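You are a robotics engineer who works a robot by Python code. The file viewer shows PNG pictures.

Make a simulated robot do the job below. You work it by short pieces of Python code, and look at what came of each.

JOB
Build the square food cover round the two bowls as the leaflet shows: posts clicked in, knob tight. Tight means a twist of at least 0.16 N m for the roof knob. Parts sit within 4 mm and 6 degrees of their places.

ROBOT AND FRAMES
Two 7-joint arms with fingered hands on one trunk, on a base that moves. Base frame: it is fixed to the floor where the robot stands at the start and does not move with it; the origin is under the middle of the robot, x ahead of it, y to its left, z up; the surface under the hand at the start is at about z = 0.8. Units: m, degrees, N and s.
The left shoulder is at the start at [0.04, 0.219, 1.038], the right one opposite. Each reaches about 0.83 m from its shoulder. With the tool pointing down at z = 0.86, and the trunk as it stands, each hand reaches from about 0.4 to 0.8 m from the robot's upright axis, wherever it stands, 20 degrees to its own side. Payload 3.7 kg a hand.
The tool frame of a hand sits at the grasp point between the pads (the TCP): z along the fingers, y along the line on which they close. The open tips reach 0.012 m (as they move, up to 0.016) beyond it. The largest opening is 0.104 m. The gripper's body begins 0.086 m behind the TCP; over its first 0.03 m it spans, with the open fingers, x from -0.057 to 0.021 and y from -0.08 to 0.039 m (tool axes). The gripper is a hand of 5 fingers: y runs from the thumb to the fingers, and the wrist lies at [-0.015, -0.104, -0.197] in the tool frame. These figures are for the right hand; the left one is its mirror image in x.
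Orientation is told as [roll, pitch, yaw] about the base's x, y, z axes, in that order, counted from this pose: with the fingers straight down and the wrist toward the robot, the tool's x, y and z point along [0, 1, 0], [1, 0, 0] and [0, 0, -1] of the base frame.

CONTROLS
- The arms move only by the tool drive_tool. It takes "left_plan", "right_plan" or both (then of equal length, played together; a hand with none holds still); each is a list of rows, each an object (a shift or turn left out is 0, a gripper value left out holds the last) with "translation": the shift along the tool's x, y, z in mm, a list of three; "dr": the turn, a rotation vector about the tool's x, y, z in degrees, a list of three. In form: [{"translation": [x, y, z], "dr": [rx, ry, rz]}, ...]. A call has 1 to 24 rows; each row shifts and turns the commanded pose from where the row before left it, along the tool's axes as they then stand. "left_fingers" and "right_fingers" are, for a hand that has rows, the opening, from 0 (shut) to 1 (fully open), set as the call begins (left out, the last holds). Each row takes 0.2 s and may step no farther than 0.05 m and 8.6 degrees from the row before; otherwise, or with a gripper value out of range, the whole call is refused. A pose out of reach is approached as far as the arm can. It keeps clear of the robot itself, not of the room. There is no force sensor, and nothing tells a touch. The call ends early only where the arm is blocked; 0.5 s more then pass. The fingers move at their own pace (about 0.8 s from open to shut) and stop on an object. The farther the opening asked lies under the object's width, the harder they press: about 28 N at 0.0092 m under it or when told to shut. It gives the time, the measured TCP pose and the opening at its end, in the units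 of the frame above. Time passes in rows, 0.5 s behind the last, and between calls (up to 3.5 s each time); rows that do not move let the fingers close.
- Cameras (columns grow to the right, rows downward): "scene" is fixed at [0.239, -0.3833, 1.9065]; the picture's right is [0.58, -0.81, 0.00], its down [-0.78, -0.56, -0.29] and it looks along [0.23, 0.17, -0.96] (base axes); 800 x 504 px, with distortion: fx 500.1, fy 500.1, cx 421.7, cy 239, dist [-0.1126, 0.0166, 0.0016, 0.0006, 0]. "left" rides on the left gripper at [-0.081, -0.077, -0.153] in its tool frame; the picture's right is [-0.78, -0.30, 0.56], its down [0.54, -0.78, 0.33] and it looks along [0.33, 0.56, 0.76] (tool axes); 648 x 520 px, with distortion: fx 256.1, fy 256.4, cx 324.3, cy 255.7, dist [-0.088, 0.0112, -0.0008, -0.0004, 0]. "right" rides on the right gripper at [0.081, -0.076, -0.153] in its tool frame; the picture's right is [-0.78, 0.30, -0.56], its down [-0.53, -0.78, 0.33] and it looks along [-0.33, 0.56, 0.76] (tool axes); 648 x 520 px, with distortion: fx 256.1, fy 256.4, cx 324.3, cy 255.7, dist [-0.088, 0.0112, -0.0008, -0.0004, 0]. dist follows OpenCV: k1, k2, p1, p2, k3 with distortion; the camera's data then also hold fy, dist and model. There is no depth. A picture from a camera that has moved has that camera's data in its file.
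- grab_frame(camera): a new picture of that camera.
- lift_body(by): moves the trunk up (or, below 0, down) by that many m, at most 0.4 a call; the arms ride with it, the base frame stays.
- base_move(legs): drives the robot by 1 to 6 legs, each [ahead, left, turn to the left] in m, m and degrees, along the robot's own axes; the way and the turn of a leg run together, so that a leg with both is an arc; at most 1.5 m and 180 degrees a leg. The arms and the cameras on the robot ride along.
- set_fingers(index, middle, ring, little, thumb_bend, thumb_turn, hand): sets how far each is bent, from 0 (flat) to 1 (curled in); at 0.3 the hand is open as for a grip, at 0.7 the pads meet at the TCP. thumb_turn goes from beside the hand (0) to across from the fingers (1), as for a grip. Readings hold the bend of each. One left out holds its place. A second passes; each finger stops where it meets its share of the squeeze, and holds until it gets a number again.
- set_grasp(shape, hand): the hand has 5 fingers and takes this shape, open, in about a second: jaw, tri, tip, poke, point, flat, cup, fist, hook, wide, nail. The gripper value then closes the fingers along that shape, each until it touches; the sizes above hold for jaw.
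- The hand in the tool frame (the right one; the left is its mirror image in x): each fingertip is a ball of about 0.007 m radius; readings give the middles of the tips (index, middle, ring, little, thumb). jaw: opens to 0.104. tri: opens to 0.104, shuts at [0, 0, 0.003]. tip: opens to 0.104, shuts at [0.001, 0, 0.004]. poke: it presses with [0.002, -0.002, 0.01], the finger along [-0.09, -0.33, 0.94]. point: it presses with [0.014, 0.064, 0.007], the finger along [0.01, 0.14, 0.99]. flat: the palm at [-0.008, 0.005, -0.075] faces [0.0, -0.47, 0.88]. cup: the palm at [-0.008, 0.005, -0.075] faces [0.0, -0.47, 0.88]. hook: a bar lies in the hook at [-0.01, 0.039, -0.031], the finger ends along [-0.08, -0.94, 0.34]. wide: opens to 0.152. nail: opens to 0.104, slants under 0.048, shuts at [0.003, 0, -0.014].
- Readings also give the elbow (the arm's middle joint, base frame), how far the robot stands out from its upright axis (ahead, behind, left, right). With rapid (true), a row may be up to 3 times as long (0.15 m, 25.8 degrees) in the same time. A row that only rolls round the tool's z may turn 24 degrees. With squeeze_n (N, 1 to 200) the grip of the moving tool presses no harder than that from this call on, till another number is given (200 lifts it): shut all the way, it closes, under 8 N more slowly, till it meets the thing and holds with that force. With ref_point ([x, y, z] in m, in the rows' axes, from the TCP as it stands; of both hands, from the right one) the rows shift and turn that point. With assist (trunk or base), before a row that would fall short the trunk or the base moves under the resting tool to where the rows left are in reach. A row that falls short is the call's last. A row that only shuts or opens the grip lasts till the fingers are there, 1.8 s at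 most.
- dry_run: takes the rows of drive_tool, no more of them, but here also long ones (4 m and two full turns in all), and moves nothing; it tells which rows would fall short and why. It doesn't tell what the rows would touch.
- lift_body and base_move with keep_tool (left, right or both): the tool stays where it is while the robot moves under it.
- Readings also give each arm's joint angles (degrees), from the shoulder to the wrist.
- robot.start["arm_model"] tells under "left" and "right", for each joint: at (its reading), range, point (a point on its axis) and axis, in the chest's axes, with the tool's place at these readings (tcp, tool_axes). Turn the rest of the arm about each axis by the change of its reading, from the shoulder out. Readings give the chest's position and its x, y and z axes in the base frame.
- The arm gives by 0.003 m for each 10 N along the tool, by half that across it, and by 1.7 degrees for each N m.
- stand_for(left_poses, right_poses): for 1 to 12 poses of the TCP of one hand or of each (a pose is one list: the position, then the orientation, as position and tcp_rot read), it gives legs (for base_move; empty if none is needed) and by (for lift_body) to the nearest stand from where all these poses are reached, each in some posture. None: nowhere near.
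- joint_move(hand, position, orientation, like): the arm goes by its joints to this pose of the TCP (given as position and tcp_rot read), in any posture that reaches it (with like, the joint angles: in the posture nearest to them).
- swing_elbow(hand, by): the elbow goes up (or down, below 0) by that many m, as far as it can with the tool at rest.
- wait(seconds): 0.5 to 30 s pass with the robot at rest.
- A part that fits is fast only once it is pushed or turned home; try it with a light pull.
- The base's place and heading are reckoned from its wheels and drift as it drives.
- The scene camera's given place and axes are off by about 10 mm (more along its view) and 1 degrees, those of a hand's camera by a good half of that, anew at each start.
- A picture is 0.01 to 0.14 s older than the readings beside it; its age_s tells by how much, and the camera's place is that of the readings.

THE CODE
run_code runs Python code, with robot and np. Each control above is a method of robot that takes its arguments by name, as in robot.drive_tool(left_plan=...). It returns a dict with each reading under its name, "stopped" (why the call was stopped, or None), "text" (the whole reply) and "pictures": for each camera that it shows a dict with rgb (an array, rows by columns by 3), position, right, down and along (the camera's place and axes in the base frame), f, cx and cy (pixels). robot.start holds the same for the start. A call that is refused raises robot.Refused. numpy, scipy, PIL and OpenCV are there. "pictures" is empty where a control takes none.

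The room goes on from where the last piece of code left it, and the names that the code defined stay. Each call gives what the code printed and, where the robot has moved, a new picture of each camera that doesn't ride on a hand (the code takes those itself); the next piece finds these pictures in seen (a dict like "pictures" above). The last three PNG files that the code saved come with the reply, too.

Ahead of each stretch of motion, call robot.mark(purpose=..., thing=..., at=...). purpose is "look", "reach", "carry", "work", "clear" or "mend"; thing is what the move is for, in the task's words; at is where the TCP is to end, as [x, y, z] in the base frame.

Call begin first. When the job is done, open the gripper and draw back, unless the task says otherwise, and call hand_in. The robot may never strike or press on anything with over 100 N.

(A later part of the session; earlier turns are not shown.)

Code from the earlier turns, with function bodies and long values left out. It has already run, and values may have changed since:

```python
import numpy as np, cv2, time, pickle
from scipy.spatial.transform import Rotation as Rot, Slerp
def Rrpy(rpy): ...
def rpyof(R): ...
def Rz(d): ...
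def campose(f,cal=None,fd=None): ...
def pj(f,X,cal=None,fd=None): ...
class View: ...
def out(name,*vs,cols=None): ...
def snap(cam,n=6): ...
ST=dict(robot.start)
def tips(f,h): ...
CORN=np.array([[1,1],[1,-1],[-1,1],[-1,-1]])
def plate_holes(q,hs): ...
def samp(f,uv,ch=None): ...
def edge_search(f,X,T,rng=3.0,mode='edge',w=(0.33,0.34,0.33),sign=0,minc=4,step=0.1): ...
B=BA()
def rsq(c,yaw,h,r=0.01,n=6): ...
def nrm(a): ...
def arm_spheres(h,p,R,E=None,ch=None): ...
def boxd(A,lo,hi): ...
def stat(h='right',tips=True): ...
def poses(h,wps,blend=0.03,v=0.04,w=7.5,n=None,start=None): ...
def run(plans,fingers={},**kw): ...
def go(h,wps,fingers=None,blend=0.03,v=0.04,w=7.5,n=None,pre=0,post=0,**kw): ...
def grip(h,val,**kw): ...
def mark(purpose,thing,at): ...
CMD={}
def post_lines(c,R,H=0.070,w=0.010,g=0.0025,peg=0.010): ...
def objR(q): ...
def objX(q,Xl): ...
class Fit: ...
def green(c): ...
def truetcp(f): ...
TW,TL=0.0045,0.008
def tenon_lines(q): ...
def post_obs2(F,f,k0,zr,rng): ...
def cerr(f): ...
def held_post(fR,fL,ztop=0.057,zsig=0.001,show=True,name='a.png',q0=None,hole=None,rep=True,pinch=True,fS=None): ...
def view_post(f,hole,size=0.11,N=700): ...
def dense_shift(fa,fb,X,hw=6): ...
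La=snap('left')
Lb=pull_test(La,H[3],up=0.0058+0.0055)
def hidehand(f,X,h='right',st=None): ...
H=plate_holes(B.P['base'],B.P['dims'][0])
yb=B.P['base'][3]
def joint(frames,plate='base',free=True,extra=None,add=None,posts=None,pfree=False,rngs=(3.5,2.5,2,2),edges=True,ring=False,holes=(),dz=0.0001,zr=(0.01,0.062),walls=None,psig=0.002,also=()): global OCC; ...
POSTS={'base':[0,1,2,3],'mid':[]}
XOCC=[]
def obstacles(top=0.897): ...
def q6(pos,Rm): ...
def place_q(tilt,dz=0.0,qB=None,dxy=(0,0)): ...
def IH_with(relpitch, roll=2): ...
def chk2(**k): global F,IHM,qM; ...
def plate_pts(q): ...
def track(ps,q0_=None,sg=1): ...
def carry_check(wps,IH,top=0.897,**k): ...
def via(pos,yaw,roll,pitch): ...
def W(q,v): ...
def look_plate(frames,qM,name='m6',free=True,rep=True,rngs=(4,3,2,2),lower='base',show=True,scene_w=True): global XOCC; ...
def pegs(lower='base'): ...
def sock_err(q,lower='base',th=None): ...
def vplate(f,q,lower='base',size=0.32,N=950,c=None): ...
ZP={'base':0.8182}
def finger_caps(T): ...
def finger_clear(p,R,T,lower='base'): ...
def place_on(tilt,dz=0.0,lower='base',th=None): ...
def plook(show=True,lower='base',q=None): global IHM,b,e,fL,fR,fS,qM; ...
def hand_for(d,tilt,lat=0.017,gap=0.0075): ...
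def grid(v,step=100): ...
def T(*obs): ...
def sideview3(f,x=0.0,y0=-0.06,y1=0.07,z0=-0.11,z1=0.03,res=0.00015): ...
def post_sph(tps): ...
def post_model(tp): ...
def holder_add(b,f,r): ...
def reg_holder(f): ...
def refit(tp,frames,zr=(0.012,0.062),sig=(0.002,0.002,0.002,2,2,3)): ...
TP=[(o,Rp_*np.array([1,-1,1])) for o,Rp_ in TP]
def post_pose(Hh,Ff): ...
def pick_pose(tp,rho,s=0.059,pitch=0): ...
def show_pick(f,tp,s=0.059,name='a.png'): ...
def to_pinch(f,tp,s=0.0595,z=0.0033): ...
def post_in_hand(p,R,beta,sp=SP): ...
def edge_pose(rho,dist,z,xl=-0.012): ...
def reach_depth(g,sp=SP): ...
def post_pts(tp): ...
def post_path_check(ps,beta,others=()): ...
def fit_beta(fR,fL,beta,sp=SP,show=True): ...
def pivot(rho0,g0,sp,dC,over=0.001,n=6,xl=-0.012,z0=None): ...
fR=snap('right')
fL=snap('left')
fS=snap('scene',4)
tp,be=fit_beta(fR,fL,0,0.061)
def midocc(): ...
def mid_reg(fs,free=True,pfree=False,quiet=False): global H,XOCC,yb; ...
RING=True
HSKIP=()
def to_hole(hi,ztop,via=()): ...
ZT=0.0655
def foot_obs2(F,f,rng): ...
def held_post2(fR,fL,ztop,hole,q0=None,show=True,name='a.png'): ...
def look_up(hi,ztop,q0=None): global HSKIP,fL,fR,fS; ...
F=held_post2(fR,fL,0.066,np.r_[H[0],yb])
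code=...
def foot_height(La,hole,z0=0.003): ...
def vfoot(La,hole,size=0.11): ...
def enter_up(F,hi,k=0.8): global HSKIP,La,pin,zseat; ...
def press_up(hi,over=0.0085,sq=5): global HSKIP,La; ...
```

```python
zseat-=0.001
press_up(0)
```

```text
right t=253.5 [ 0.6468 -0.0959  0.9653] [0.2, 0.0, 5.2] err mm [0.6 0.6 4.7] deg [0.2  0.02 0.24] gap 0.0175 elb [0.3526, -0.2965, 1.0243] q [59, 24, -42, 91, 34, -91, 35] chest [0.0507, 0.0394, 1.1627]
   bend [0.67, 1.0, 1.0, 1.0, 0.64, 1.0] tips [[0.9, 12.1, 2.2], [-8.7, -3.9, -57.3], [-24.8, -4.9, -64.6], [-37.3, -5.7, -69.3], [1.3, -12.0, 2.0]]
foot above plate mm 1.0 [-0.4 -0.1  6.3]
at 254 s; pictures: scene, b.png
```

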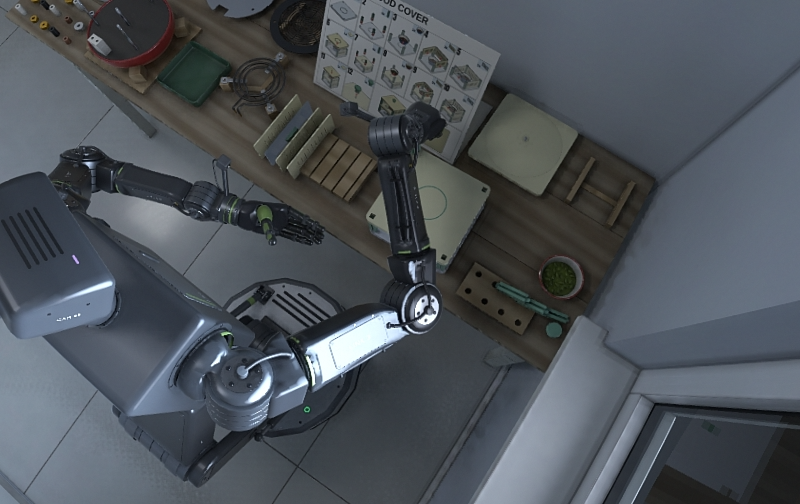

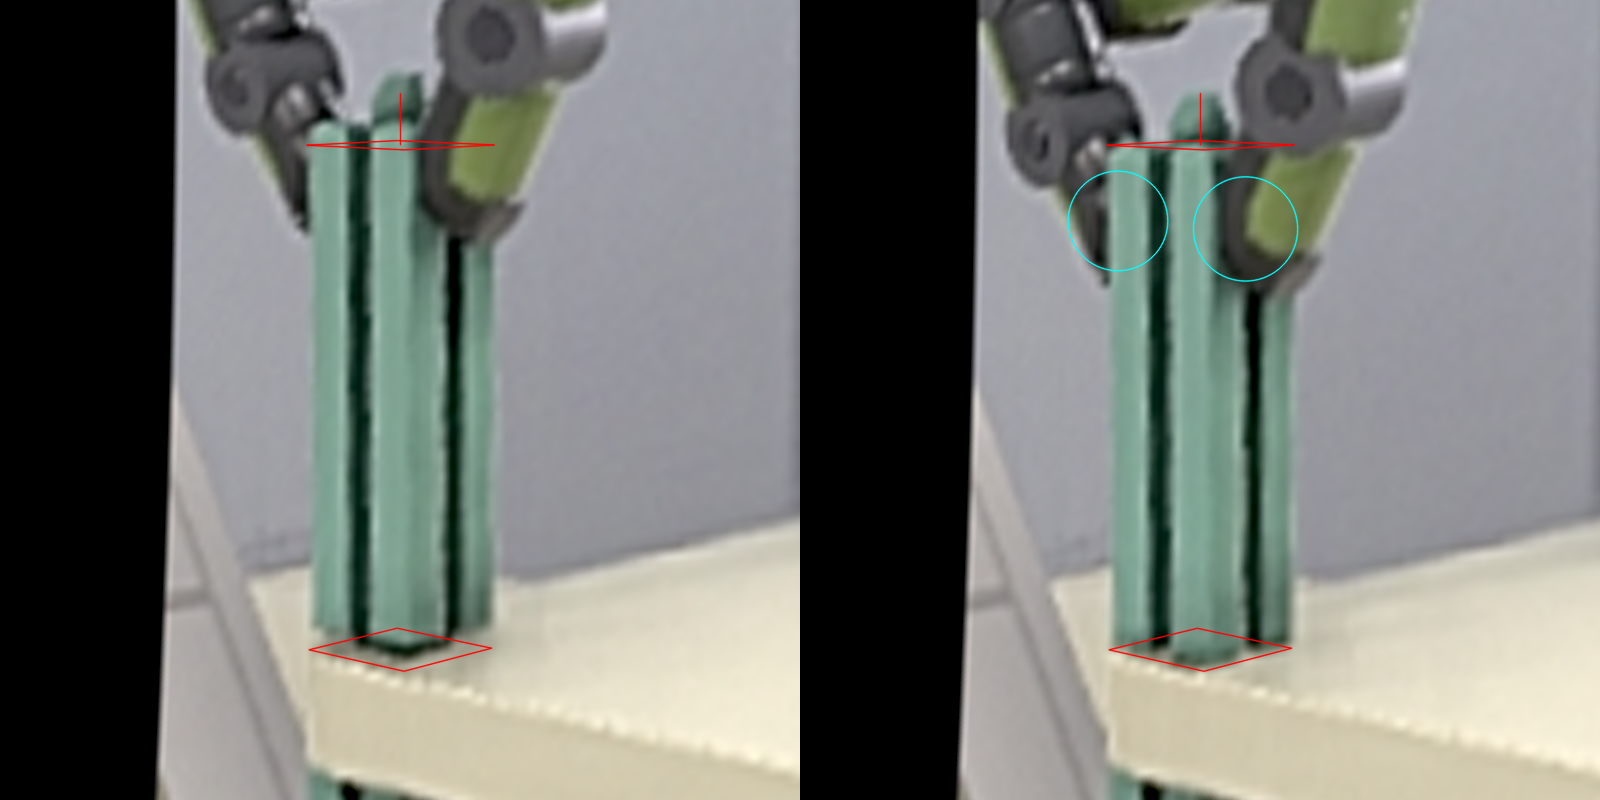

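```python
def pull_up(hi,up=0.0068):
    global Lb
    p0,Rc_=CMD['right']; go('right',[(p0+[0,0,up],Rc_)],n=2); stat('right',False)
    Lb=snap('left'); q=B.P['mid']; hole=H[hi]
    upv=lambda X:(pj(La,np.array(X)+[0,0,0.001])-pj(La,X))[0]
    def mm(X,hw=6):
        s=dense_shift(La,Lb,X,hw); u=upv(X); return round(float(s@u/(u@u)),1)
    c=lambda i,z:q[:3]+Rz(q[3])@np.r_[CORN[i]*0.097,z]
    print('rise mm: post top',mm(hole+[0,0,0.073]),'foot',mm(hole+[0,0,0.003]),'plate corners',[mm(c(i,-0.004),7) for i in range(4)],'static',mm(B.P['base'][:3]+Rz(q[3])@[0,0.087,0.02],10),mm(B.P['base'][:3]+Rz(q[3])@[-0.087,0.087,0.003],8))
    Lb['fd']=La['fd']+np.r_[La['pn']-Lb['pn'],0,0,0]
    out('a.png',*[View(f,hole+[0,0,0.015],0.13,900,sharp=0.7).line(rsq(q[:3],q[3],0.1003)).line(rsq(q[:3]-[0,0,0.016],q[3],0.1003)) for f in(La,Lb)])
pull_up(0)
```

```text
right t=254.3 [ 0.6457 -0.0962  0.9652] [0.0, 0.2, 5.0] err mm [-0.5  0.3 -2.2] deg [-0.02  0.2   0.04] gap 0.0169 elb [0.3546, -0.2979, 1.0261] q [59, 24, -42, 91, 35, -91, 35] chest [0.0525, 0.0395, 1.1628]
rise mm: post top 0.5 foot 0.4 plate corners [0.3, 0.1, 0.2, 0.3] static 1.1 -0.2
at 254 s; pictures: scene, a.png
```

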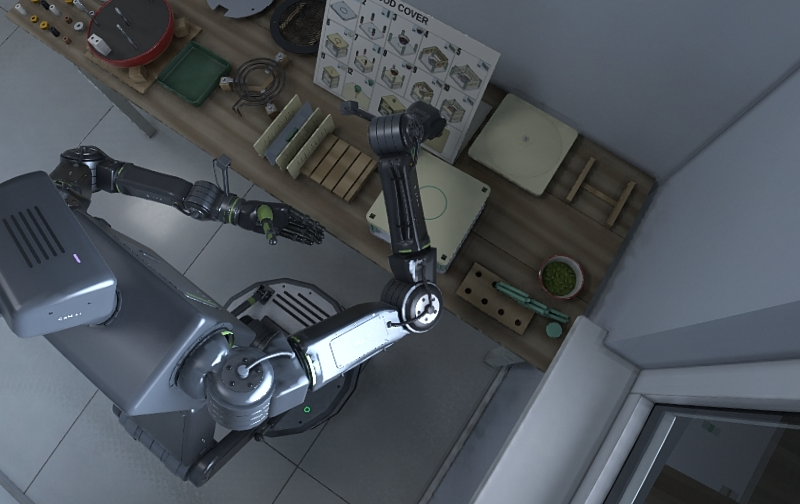

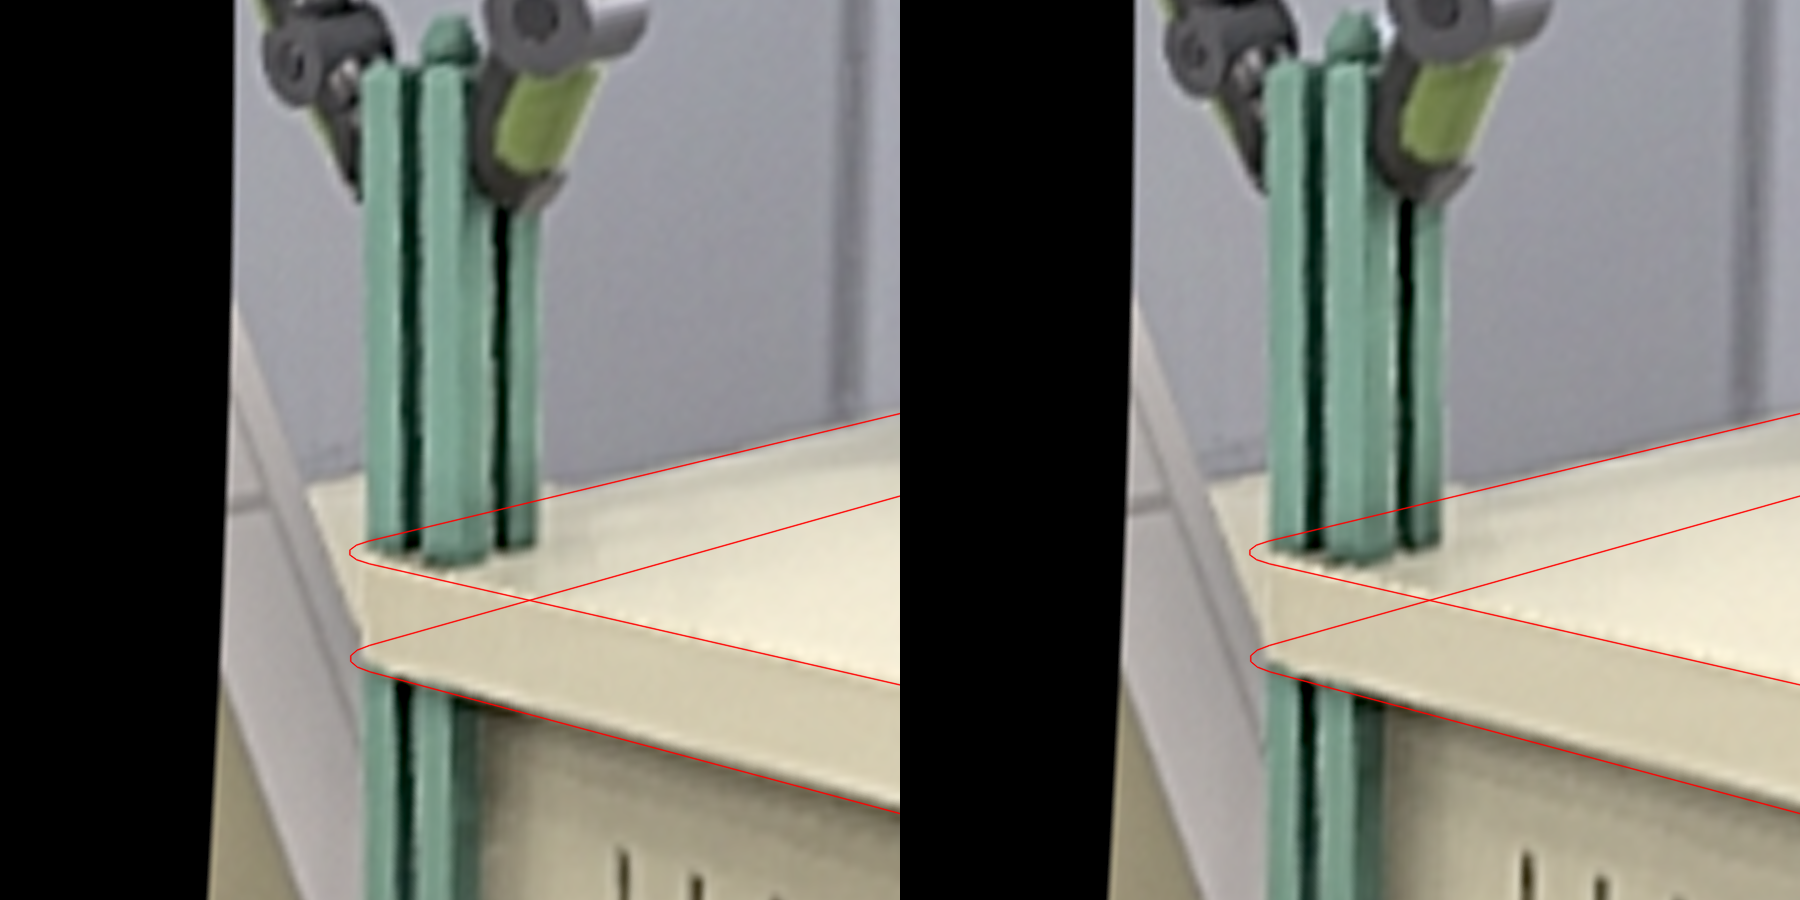

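```python
pull_up(0,0.002)
```

```text
right t=255.1 [ 0.6451 -0.0959  0.9697] [0.0, 0.2, 5.0] err mm [-1.1  0.6  0.3] deg [-0.02  0.2   0.04] gap 0.0169 elb [0.3526, -0.2956, 1.0259] q [60, 24, -42, 91, 35, -92, 35] chest [0.0524, 0.0394, 1.1628]
rise mm: post top 2.2 foot 2.6 plate corners [2.3, 0.8, 1.3, 0.2] static 0.8 -0.3
at 255 s; pictures: scene, a.png
```

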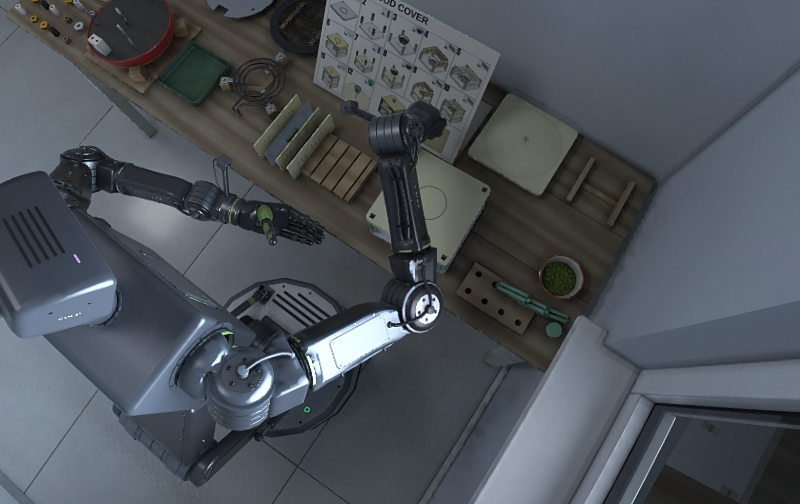

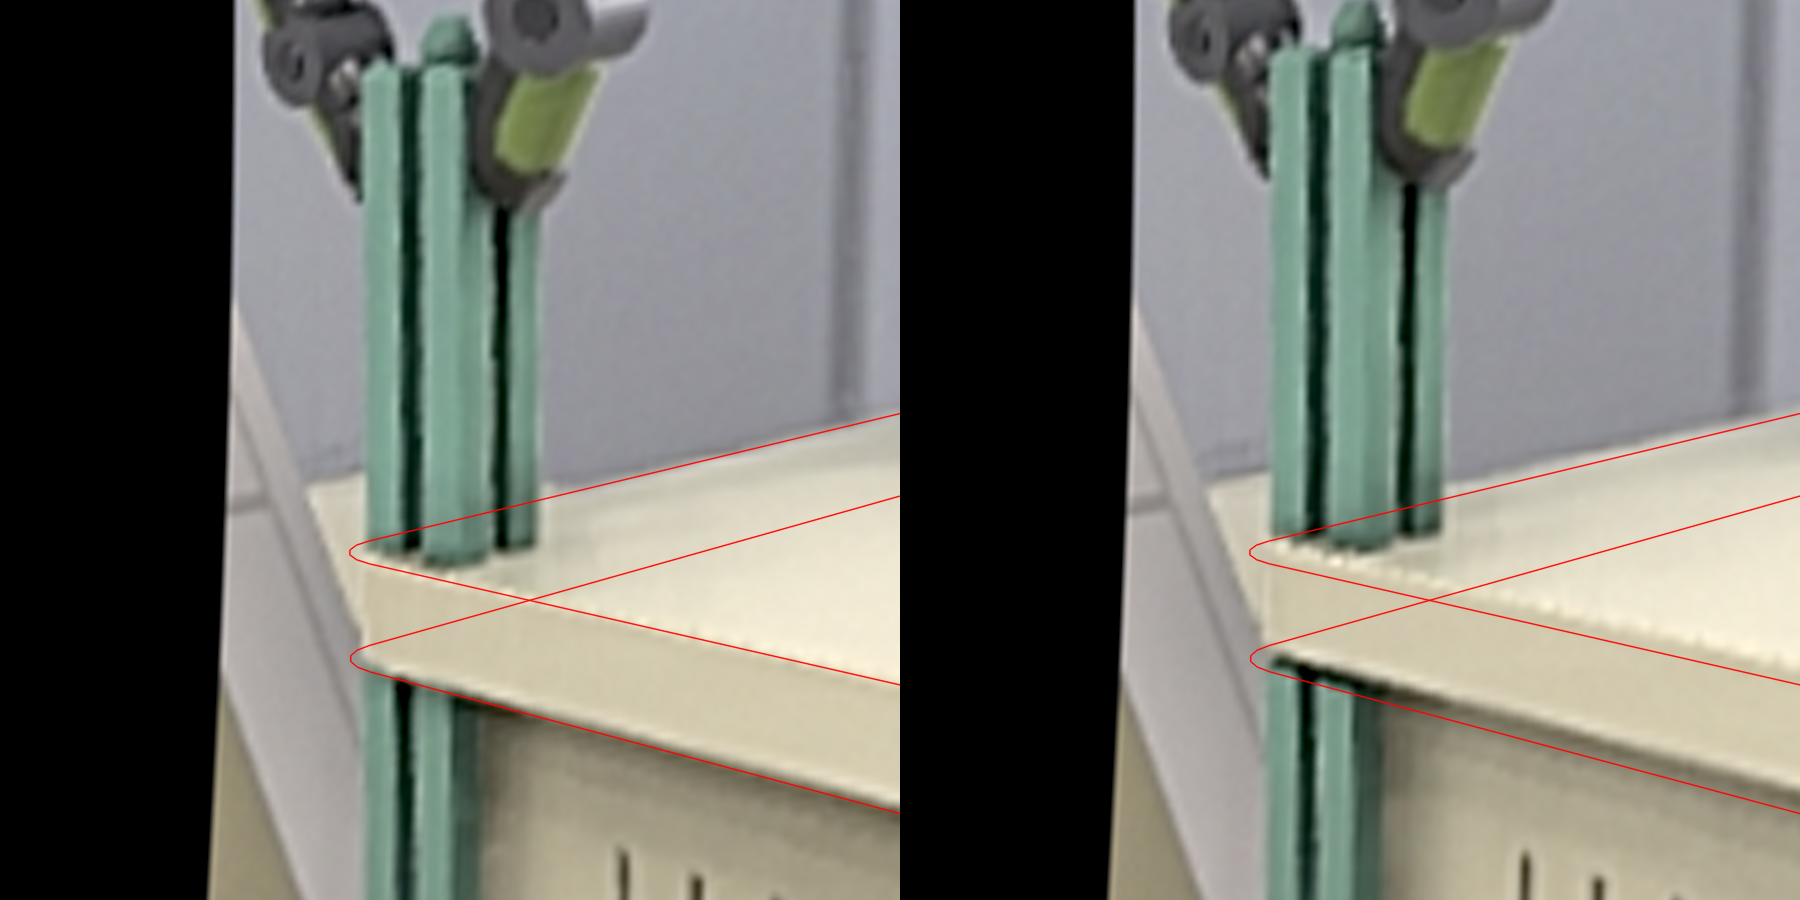

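```python
def release_up(hi,down=0.0065,more=0.002,op=0.3):
    global fS,fL,fR
    p0,Rc_=CMD['right']
    mark('clear','post',p0+[0,0,0.04])
    go('right',[(p0+[0,0,-down],Rc_)],n=2); stat('right',False)
    go('right',[(p0+[0,0,-down-more],Rc_)],n=2,fingers=op); stat()
    fS,fL,fR=snap('scene',4),snap('left'),snap('right')
    if hi not in POSTS['mid']: POSTS['mid'].append(hi)
    mid_reg([fS,fR,fL]); hole=H[hi]
    p,R=truetcp(fR); Tq=p+np.array(ST['right_fingertips'])[[0,4]]@R.T
    print('tips from post axis mm',(np.linalg.norm((Tq-hole)[:,:2],axis=1)*1000).round(1))
    out('a.png',view_post(fR,hole,0.08,900),View(fL,hole+[0,0,0.02],0.13,900,sharp=0.7).lines(post_lines(hole,Rz(yb),H=0.07,w=0.009,peg=0.007)[4:]).line(rsq(B.P['mid'][:3]-[0,0,0.016],yb,0.1003),(255,255,0)))
release_up(0)
```

```text
right t=255.7 [ 0.646  -0.0946  0.9674] [0.0, 0.0, 5.2] err mm [-0.2  1.9  4.5] deg [0.   0.   0.24] gap 0.0172 elb [0.3533, -0.2948, 1.0212] q [59, 24, -42, 91, 34, -91, 35] chest [0.0522, 0.0402, 1.1626]
right t=257.2 [ 0.6455 -0.097   0.961 ] [0.2, 0.2, 5.1] err mm [-0.7 -0.5  0.1] deg [0.18 0.22 0.14] gap 0.0298 elb [0.3512, -0.295, 1.0203] q [59, 24, -42, 91, 34, -90, 35] chest [0.0537, 0.0398, 1.1621]
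   bend [0.57, 0.94, 0.96, 0.96, 0.58, 1.0] tips [[0.7, 22.9, 3.9], [-7.9, -3.6, -48.6], [-24.5, -6.3, -56.1], [-35.8, -8.2, -62.0], [-0.3, -25.7, 2.9]]
mid [ 0.5635 -0.1891  0.9042  4.5864] moved [ 0.  -0.2  0.   0.1] base [ 0.5633 -0.1873  0.8182  4.5486] right fd [-1.2  0.3  0. ] left fd [ 0.8  1.2 -0.7]
tips from post axis mm [23.9 24.7]
at 257 s; pictures: scene, a.png
```

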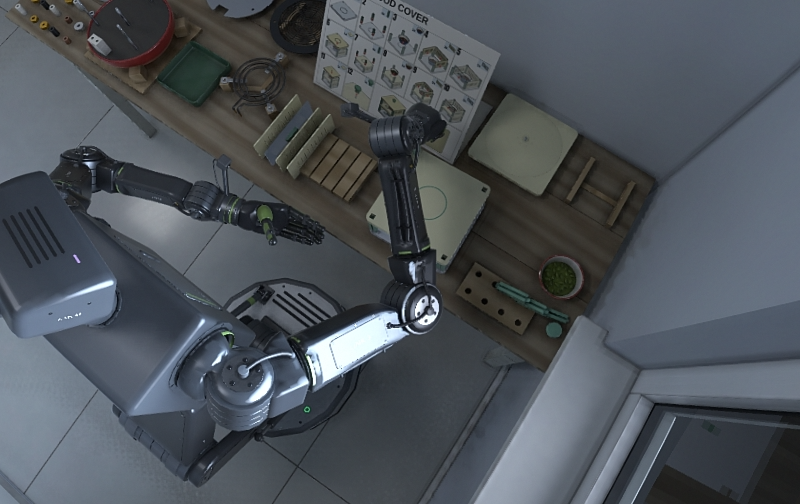

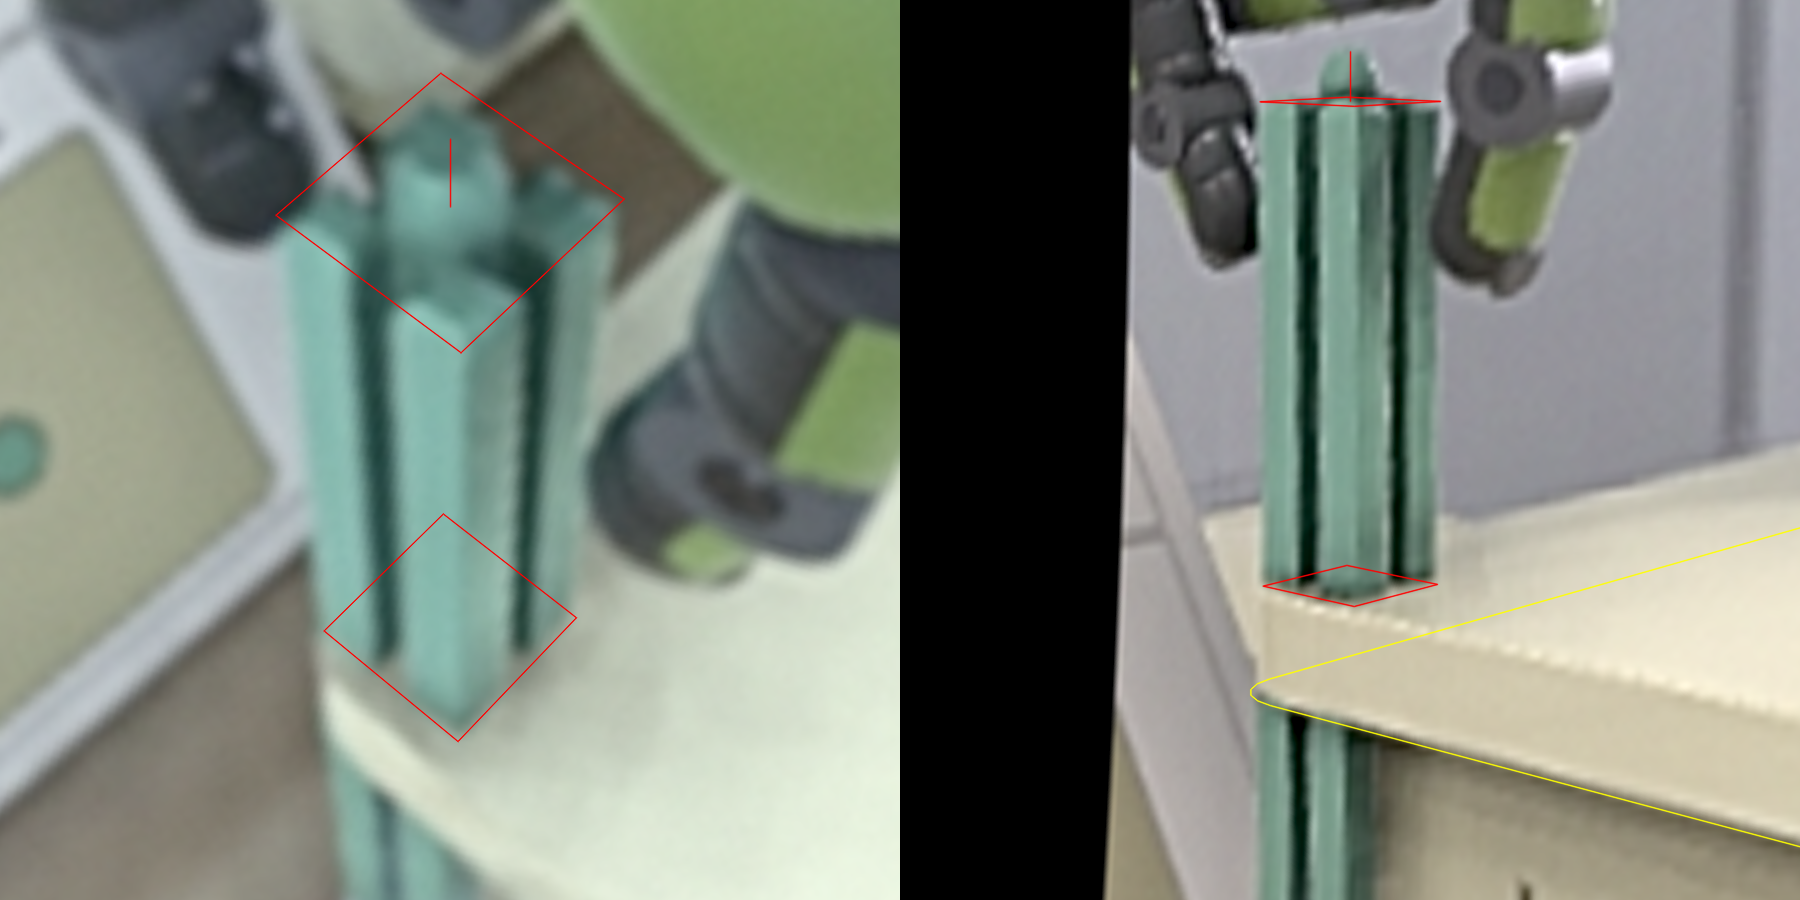

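```python
code='''
def mid_reg(fs,free=True,pfree=False,quiet=False):
    global XOCC,H,yb
    XOCC=midocc(); old=B.P['mid'].copy(); B.P['base'][[0,1,3]]=B.P['mid'][[0,1,3]]
    b=joint(fs,'mid',free=free,ring=RING,holes=tuple(i for i in range(4) if i not in POSTS['mid'] and i not in HSKIP),also=('base',),psig=0.001,pfree=pfree)
    XOCC=[]; B.P['mid'][2]=ZP['mid']; B.P['base'][2]=ZP['base']; H=plate_holes(B.P['mid'],B.P['dims'][0]); yb=B.P['mid'][3]
    if not quiet: print('mid',B.P['mid'].round(4),'moved',((B.P['mid']-old)*[1000,1000,1000,1]).round(1),'base-mid',((B.P['base']-B.P['mid'])*[1000,1000,0,1]).round(1),*['%s fd %s'%(f['cam'],(f['fd'][:3]*1000).round(1)) for f in fs if 'fd' in f])
    return b
def to_lying(tp,rho,op=0.27,s=0.059,pitch=0,via=None):
    global pK,RK_,fR
    pK,RK_=pick_pose(tp,rho,s,pitch); p0,Rc_=CMD['right']; mark('reach','post',pK)
    wps=[(np.r_[p0[:2],1.004],Rc_,0.018)]+(via or [(np.array([0.56,-0.33,0.995]),Rc_,0.045)])+[(pK-RK_[:,2]*0.05+[0,0.006,0.004],RK_,0.04),(pK-RK_[:,2]*0.019,RK_,0.014)]
    bl=[0.008]+[0.04]*(len(wps)-3)+[0.015]; ps=poses('right',wps,blend=bl)
    A=[arm_spheres('right',p,R) for p,R in ps]; print(len(ps),'sill %.3f wall %.3f'%(min(boxd(a,*obstacles()['sill']) for a in A),min(boxd(a,*obstacles()['wall']) for a in A)))
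    go('right',wps,blend=bl,fingers=op); stat('right')
    fR=snap('right'); reg_holder(fR); return show_pick(fR,tp,s)
'''
open('lib25.py','w').write(code); exec(compile(code,'/workdir/runs/start0/lib25.py','exec'))
TP[1]=(TP[1][0]+TP[1][1]@[0.0003,0,-0.002],TP[1][1]); TP[2]=(TP[2][0]+TP[2][1]@[0.0003,0,-0.002],TP[2][1])
d=to_lying(TP[1],5)
```

```text
16 sill 0.035 wall 0.046
right t=261.4 [ 0.5208 -0.4661  0.8661] [5.0, -0.1, 2.5] err mm [-2.5 -1.1  1.1] deg [ 0.   -0.1  -0.18] gap 0.0262 elb [0.1276, -0.4743, 1.0441] q [8, 67, -2, 87, 75, -59, -5] chest [0.0515, 0.0379, 1.161]
   bend [0.58, 0.93, 0.95, 0.96, 0.6, 1.0] tips [[-0.7, 20.8, 4.2], [-9.3, -4.9, -47.7], [-25.0, -6.8, -56.2], [-35.8, -8.2, -62.0], [-0.2, -23.2, 3.1]]
fd [0.1 0.1 0.1] [ 0.   -0.   -0.02] holes 3 [] 0 cerr [-2.4 -0.9  1.2]
pinch point in tool mm [ 0.7  2.4 23.3] axis [-0.88  0.   -0.48] side [-0. -1. -0.]
at 261 s; pictures: scene, a.png
```

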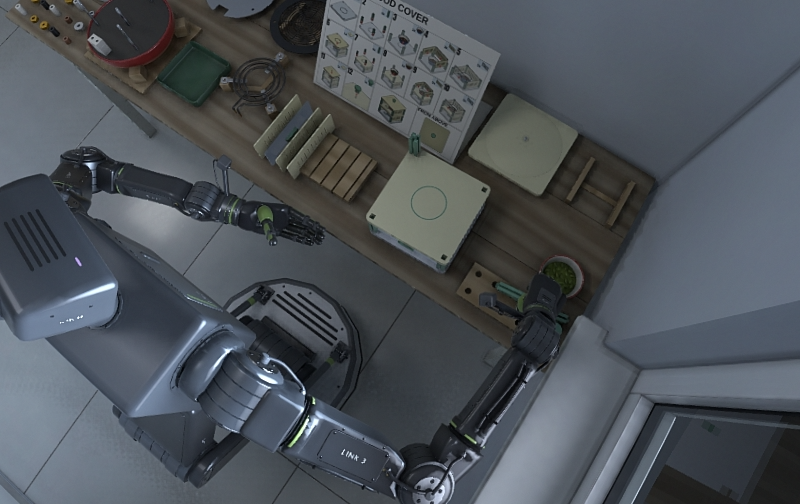

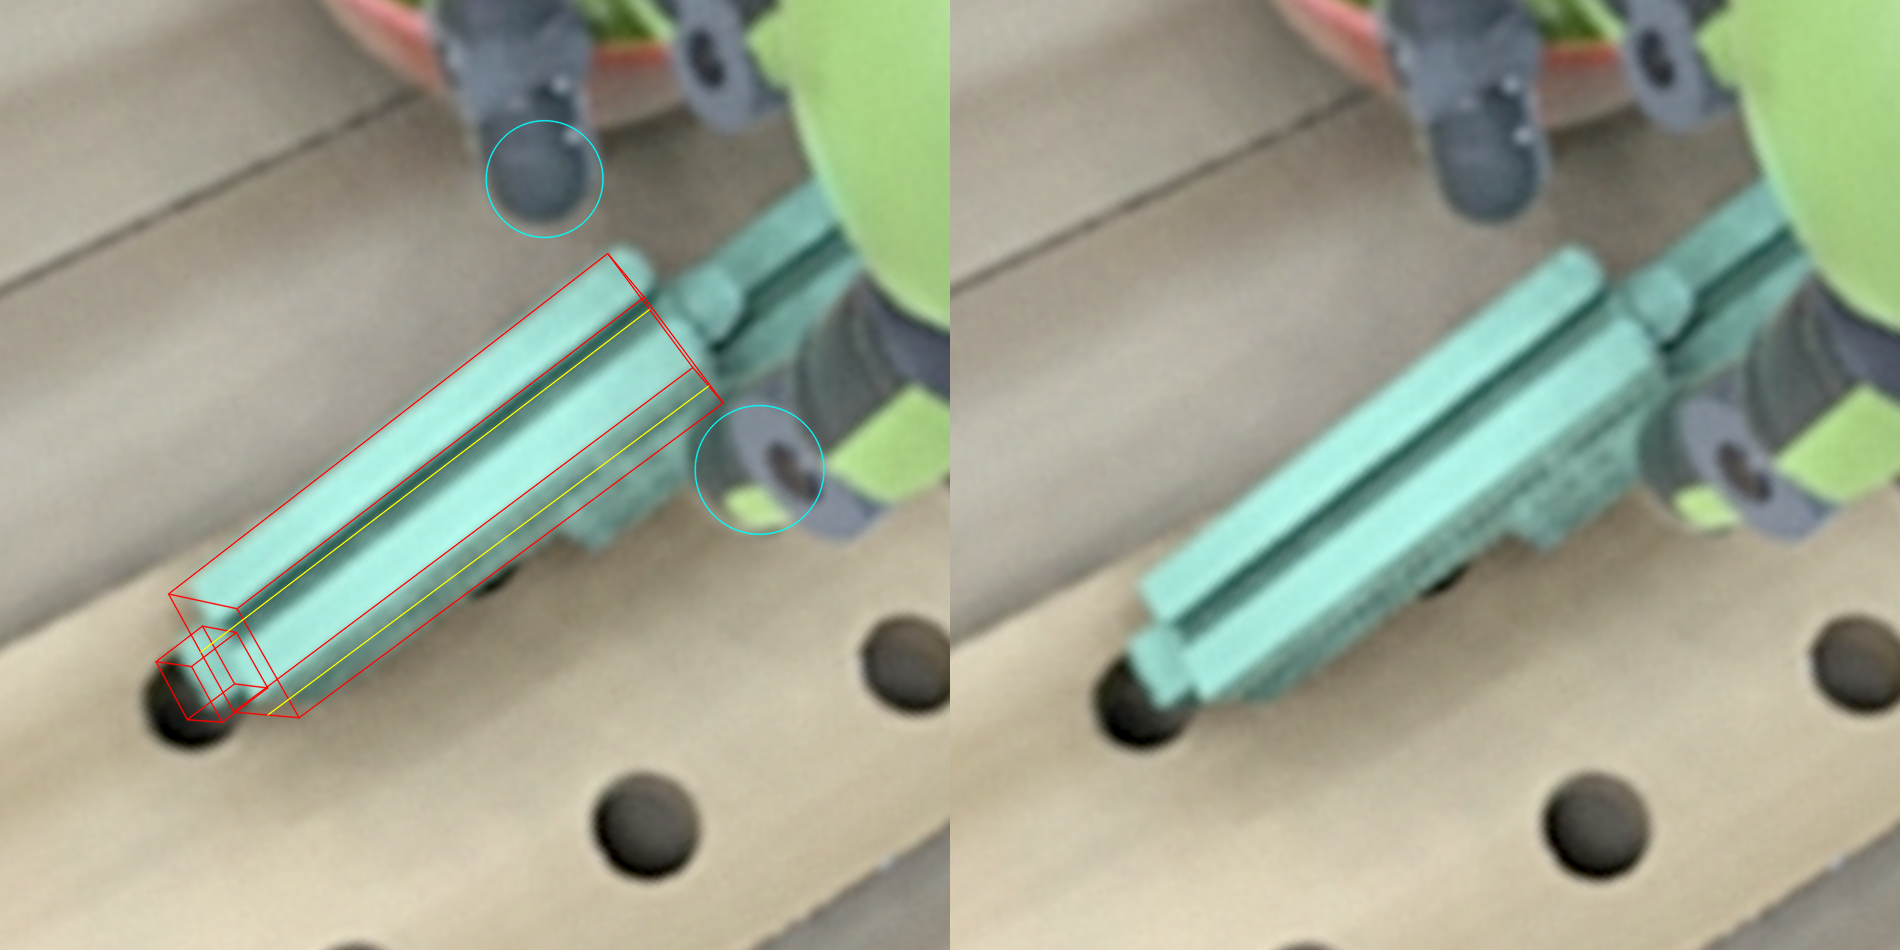

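```python
TP[1]=(TP[1][0]+TP[1][1]@[0,0,0.0025],TP[1][1])
def grab_lying(tp,s=0.0585,k=1.0):
    global fR
    tg=to_pinch(fR,tp,s); mark('reach','post',tg)
    go('right',[(tg+[0,0,0.004],RK_,0.008),(tg,RK_,0.004)],blend=0.002); stat('right',False)
    fR=snap('right'); reg_holder(fR); d=show_pick(fR,tp,s); return d
d=grab_lying(TP[1])
```

```text
right t=262.7 [ 0.5251 -0.4642  0.8457] [5.0, -0.1, 2.5] err mm [-1.3  0.1 -0.2] deg [ 0.   -0.1  -0.18] gap 0.0262 elb [0.1311, -0.4666, 1.0323] q [9, 65, -3, 86, 73, -58, -6] chest [0.0516, 0.0379, 1.161]
fd [-0.7 -0.5  0.5] [0.   0.01 0.  ] holes 3 [] 0 cerr [-2.  -0.4  0.2]
pinch point in tool mm [-0.4 -1.   2.3] axis [-0.88  0.   -0.48] side [-0. -1. -0.]
at 263 s; pictures: scene, a.png
```

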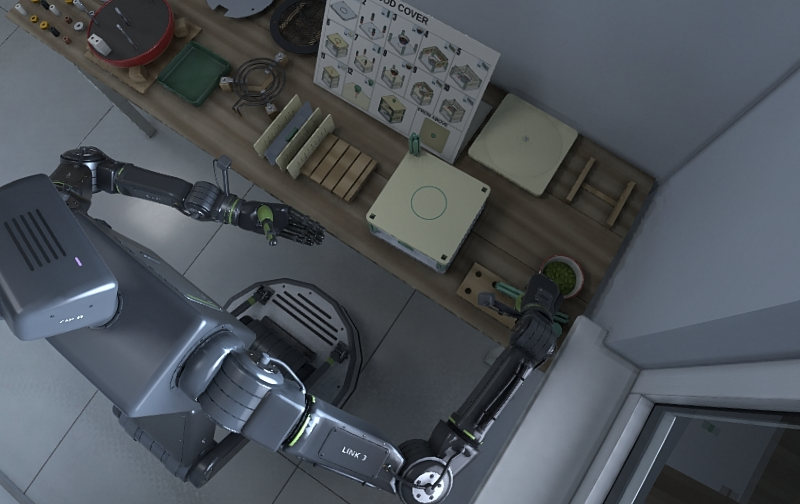

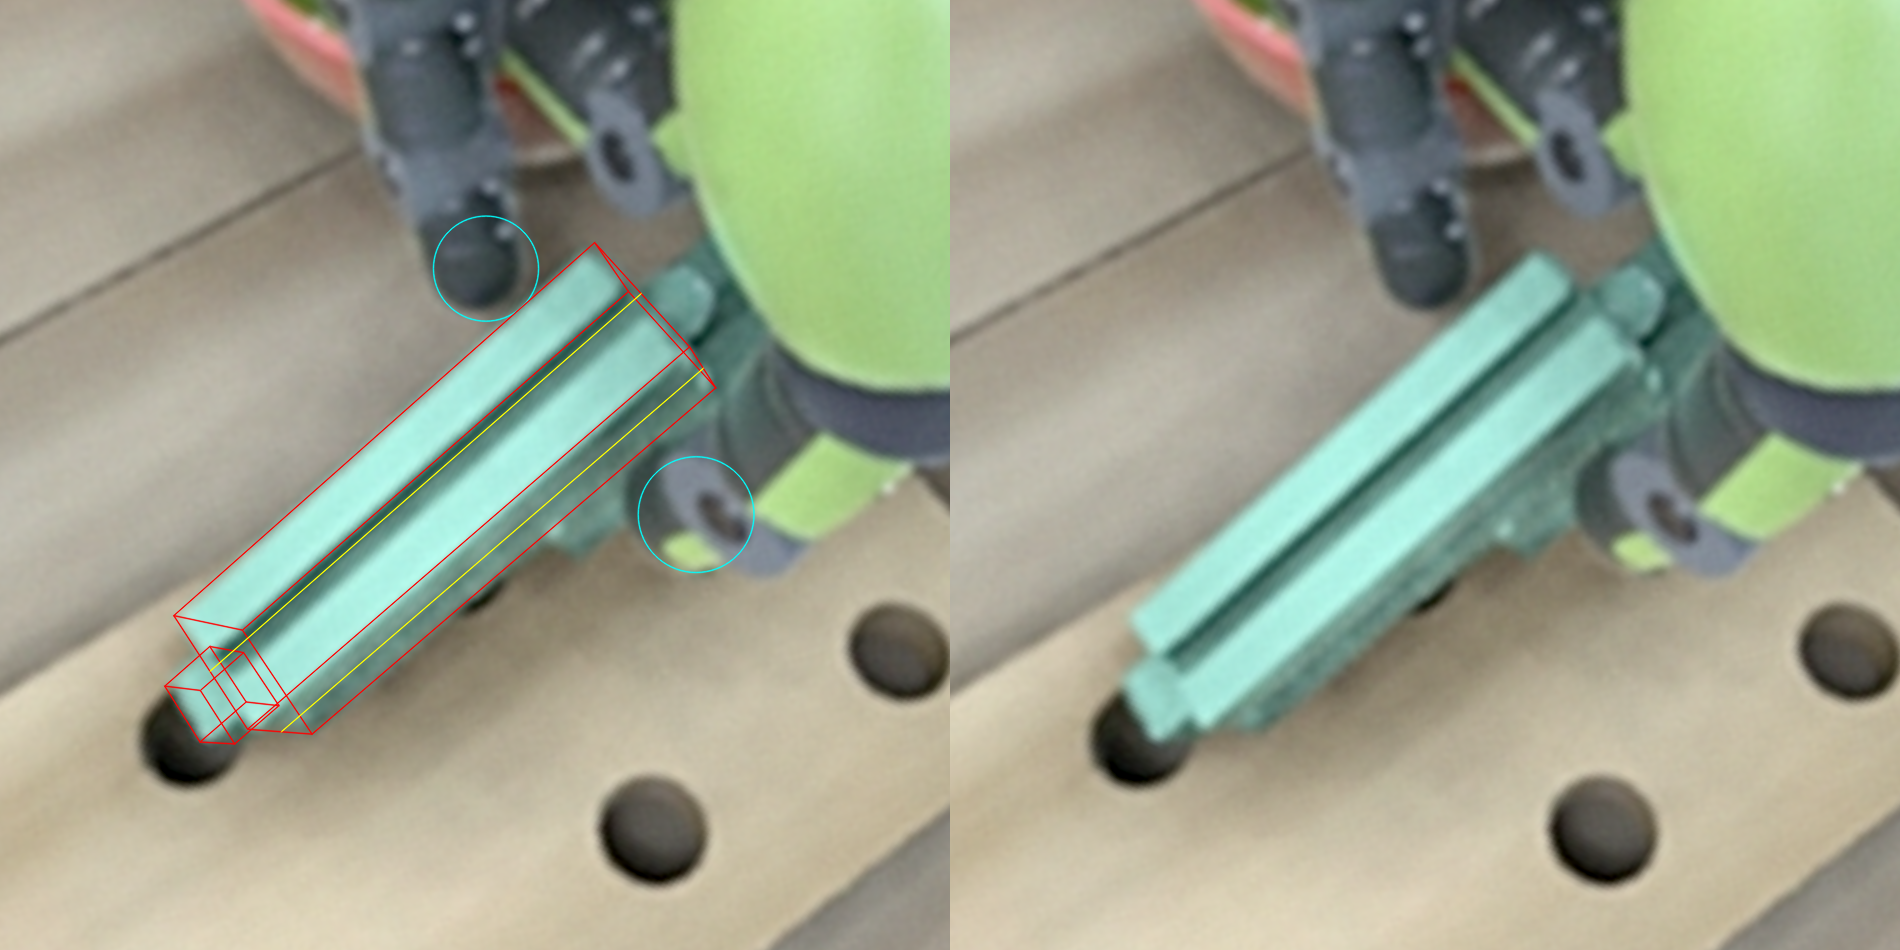

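```python
def take_to_edge(beta,rho0,sp=0.06,lift=(0.012,0.02,0.07)):
    global fR,fL,fS,tp,be
    r=grip('right',0.125,squeeze_n=5); stat('right')
    g0=beta+rho0; (ra,da),(rb,db)=reach_depth(g0,sp)
    z=(0.8995+da) if g0<=29 else 0.8905+db+(g0-29)*0.00018
    pE,RE=edge_pose(rho0,max(ra,rb)+0.005,z); p0,Rc_=CMD['right']
    Rm=Rot.from_matrix(Rc_)*Rot.from_rotvec((Rot.from_matrix(Rc_).inv()*Rot.from_matrix(RE)).as_rotvec()*0.35)
    wps=[(p0+[0,0.001,0.016],Rc_,0.008),(p0+lift,Rm.as_matrix(),0.025),(pE+[0,-0.012,0],RE,0.03),(pE,RE,0.008)]; bl=[0.006,0.025,0.008]
    o=post_path_check(poses('right',wps,blend=bl),beta)
    if o[:,0].min()<0.003 or o[:,2:].min()<0.012: print('NOT MOVED'); return False
    mark('carry','post',pE); go('right',wps,blend=bl); stat('right')
    fR=snap('right'); fL=snap('left'); fS=snap('scene',4)
    mid_reg([fS,fR,fL]); print('cerr',(cerr(fR)*1000).round(1))
    tp,be=fit_beta(fR,fL,beta-3,sp); return True
rho0=-34; ok=take_to_edge(61.4,rho0,lift=(0.012,0.035,0.07))
```

```text
right t=263.6 [ 0.5251 -0.4642  0.8458] [5.0, -0.1, 2.5] err mm [-1.3  0.1 -0.1] deg [ 0.   -0.1  -0.18] gap 0.0149 elb [0.1311, -0.4666, 1.0323] q [9, 65, -3, 86, 74, -58, -6] chest [0.0516, 0.0379, 1.161]
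   bend [0.64, 0.93, 0.95, 0.96, 0.64, 1.0] tips [[0.2, 15.7, 3.8], [-9.2, -4.0, -46.4], [-24.3, -7.2, -55.4], [-35.8, -8.2, -62.0], [-0.9, -16.1, 2.9]]
11 rows; min clearance post-tower 0.005 post-holder 0.006 hand-tower 0.045 hand-posts 0.157 sill 0.030 left 0.174
right t=267.0 [ 0.5635 -0.3292  0.9517] [-33.7, 0.1, 4.5] err mm [-0.2 -0.   0.3] deg [ 0.29  0.12 -0.09] gap 0.0146 elb [0.2463, -0.4166, 1.015] q [42, 50, -34, 114, 21, -96, 16] chest [0.051, 0.0392, 1.1605]
   bend [0.65, 0.99, 1.0, 1.0, 0.65, 1.0] tips [[0.5, 13.9, 4.0], [-8.6, -3.4, -57.0], [-25.5, -6.0, -62.4], [-36.0, -7.0, -68.1], [0.4, -15.2, 3.2]]
mid [ 0.5633 -0.1891  0.9042  4.7412] moved [-0.2  0.   0.   0.2] base-mid [-0.6  1.8 -0.  -0.1] right fd [-1.6  0.4 -1.3] left fd [ 0.2 -0.  -0.2]
cerr [-1.8  0.3 -1. ]
shift lead,side mm [ 1.4 -0.8] rot [ 3.6 -0.6 -4. ] sd [1.24 0.53]
   r314g+1+0 n13 -0.09±0.04 | r314g+0+1 n13 0.00±0.04 | r314s+1 n10 0.11±0.13 | r314s-1 n13 0.00±0.17 | l315g+1+0 n13 0.19±0.11 | l315s+1 n6 -1.35±0.21 | l315s-1 n12 -0.01±0.09
beta 59.0 side tilt 3.6 pinch off axis mm [-1.4  1.4 60. ]
at 267 s; pictures: scene, a.png
```

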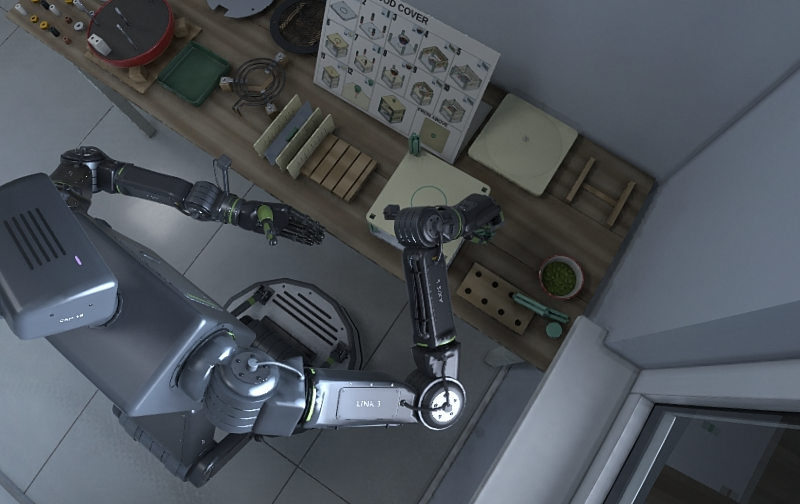

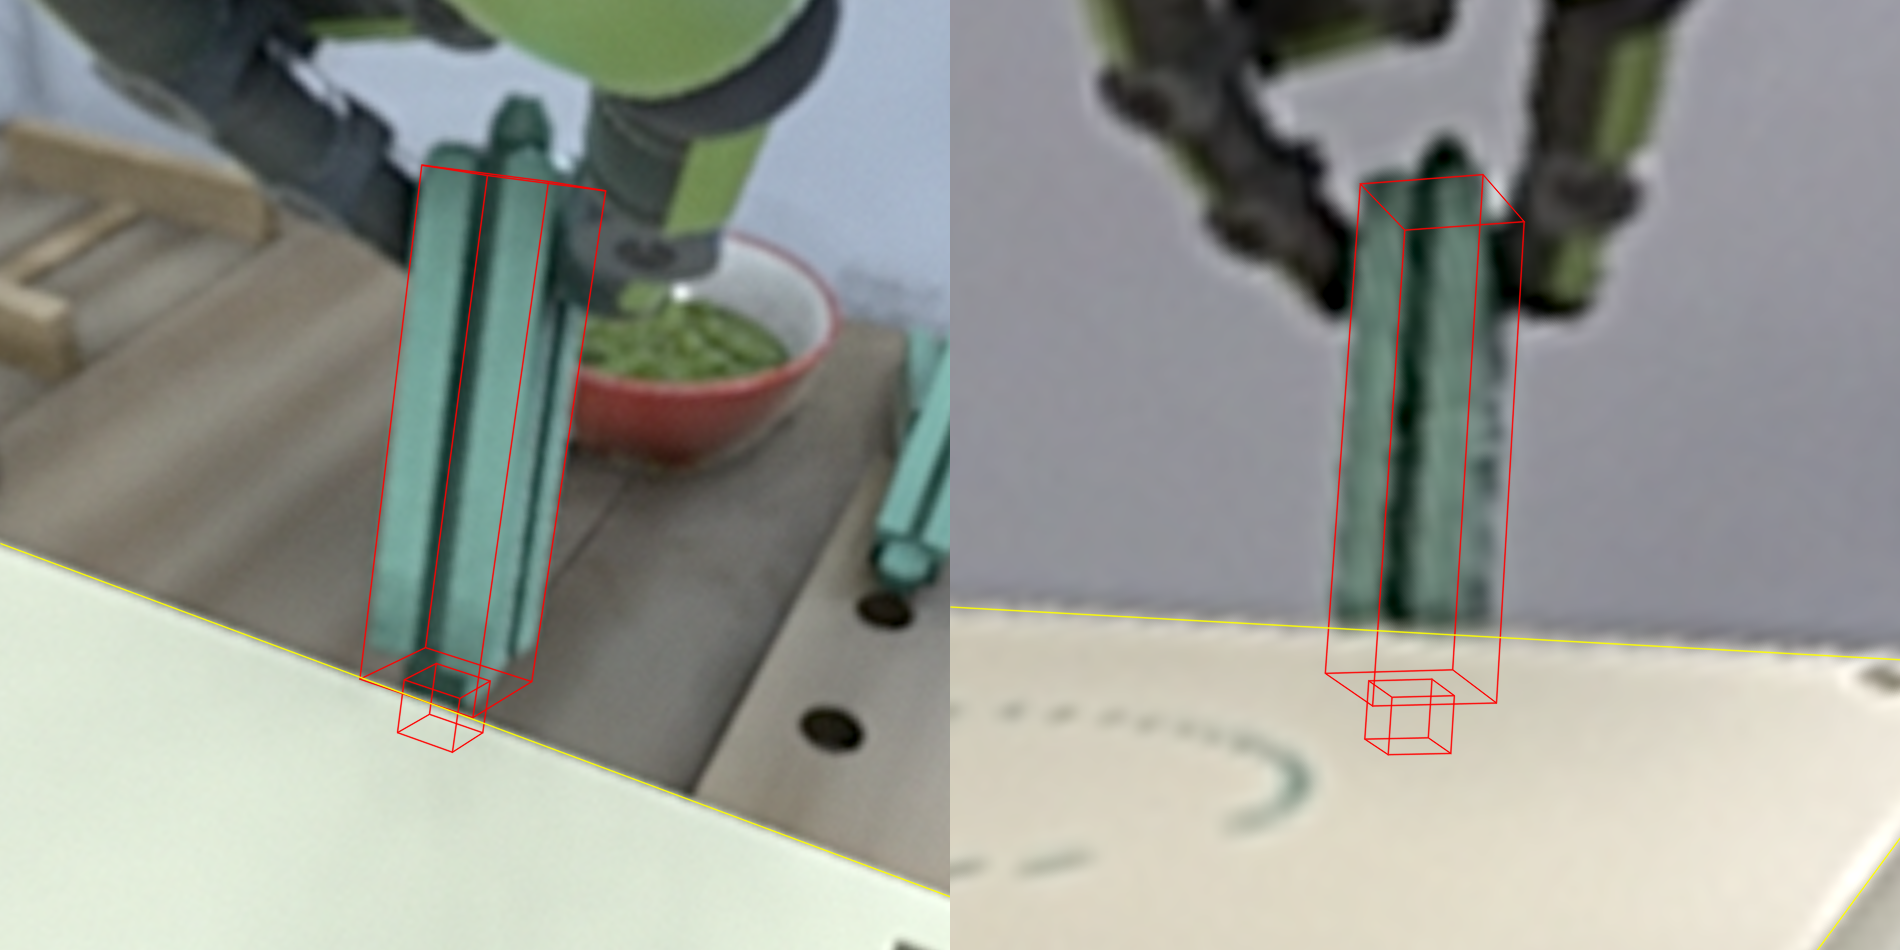

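```python
def do_pivot(rho0,g0,sp,n=6,over=0.0006):
    global fR,fL,fS,tp,be
    dC=-cerr(fR)*[0,0.7,0.7]; ps=pivot(rho0,g0,sp,dC,over=over,n=n); mark('carry','post',ps[-1][0])
    run({'right':ps}); stat('right')
    fR=snap('right'); fL=snap('left'); fS=snap('scene',4)
    mid_reg([fS,fR,fL]); tp,be=fit_beta(fR,fL,0,sp)
do_pivot(rho0,25,0.057)
```

```text
right t=268.7 [ 0.561  -0.2988  0.9567] [-0.1, 0.1, 4.5] err mm [-0.4  0.2  1. ] deg [-0.11  0.09 -0.24] gap 0.0143 elb [0.2237, -0.4199, 1.0034] q [35, 50, -14, 108, 50, -88, 19] chest [0.0509, 0.0389, 1.1605]
   bend [0.64, 0.98, 0.99, 1.0, 0.65, 1.0] tips [[-1.4, 14.2, 3.7], [-8.6, -3.7, -53.3], [-24.6, -5.8, -62.0], [-36.2, -7.0, -66.6], [0.4, -15.2, 3.2]]
mid [ 0.5634 -0.189   0.9042  4.5996] moved [ 0.1  0.1  0.  -0.1] base-mid [ 0.2  1.  -0.   0.1] right fd [-0.4  0.8 -0.4] left fd [ 0.5 -0.1 -0.6]
shift lead,side mm [-3.1 -0.5] rot [ 1.6 -1.4  0. ] sd [0.55 0.71]
   r317g+1+0 n14 -0.00±0.42 | r317g+0+1 n7 -0.02±0.04 | r317s-1 n11 -0.02±0.13 | l318g+1+0 n12 -0.06±0.12 | l318s-1 n11 -0.02±0.05
beta 1.4 side tilt 1.6 pinch off axis mm [ 3.3  0.7 56.9]
at 269 s; pictures: scene, a.png
```

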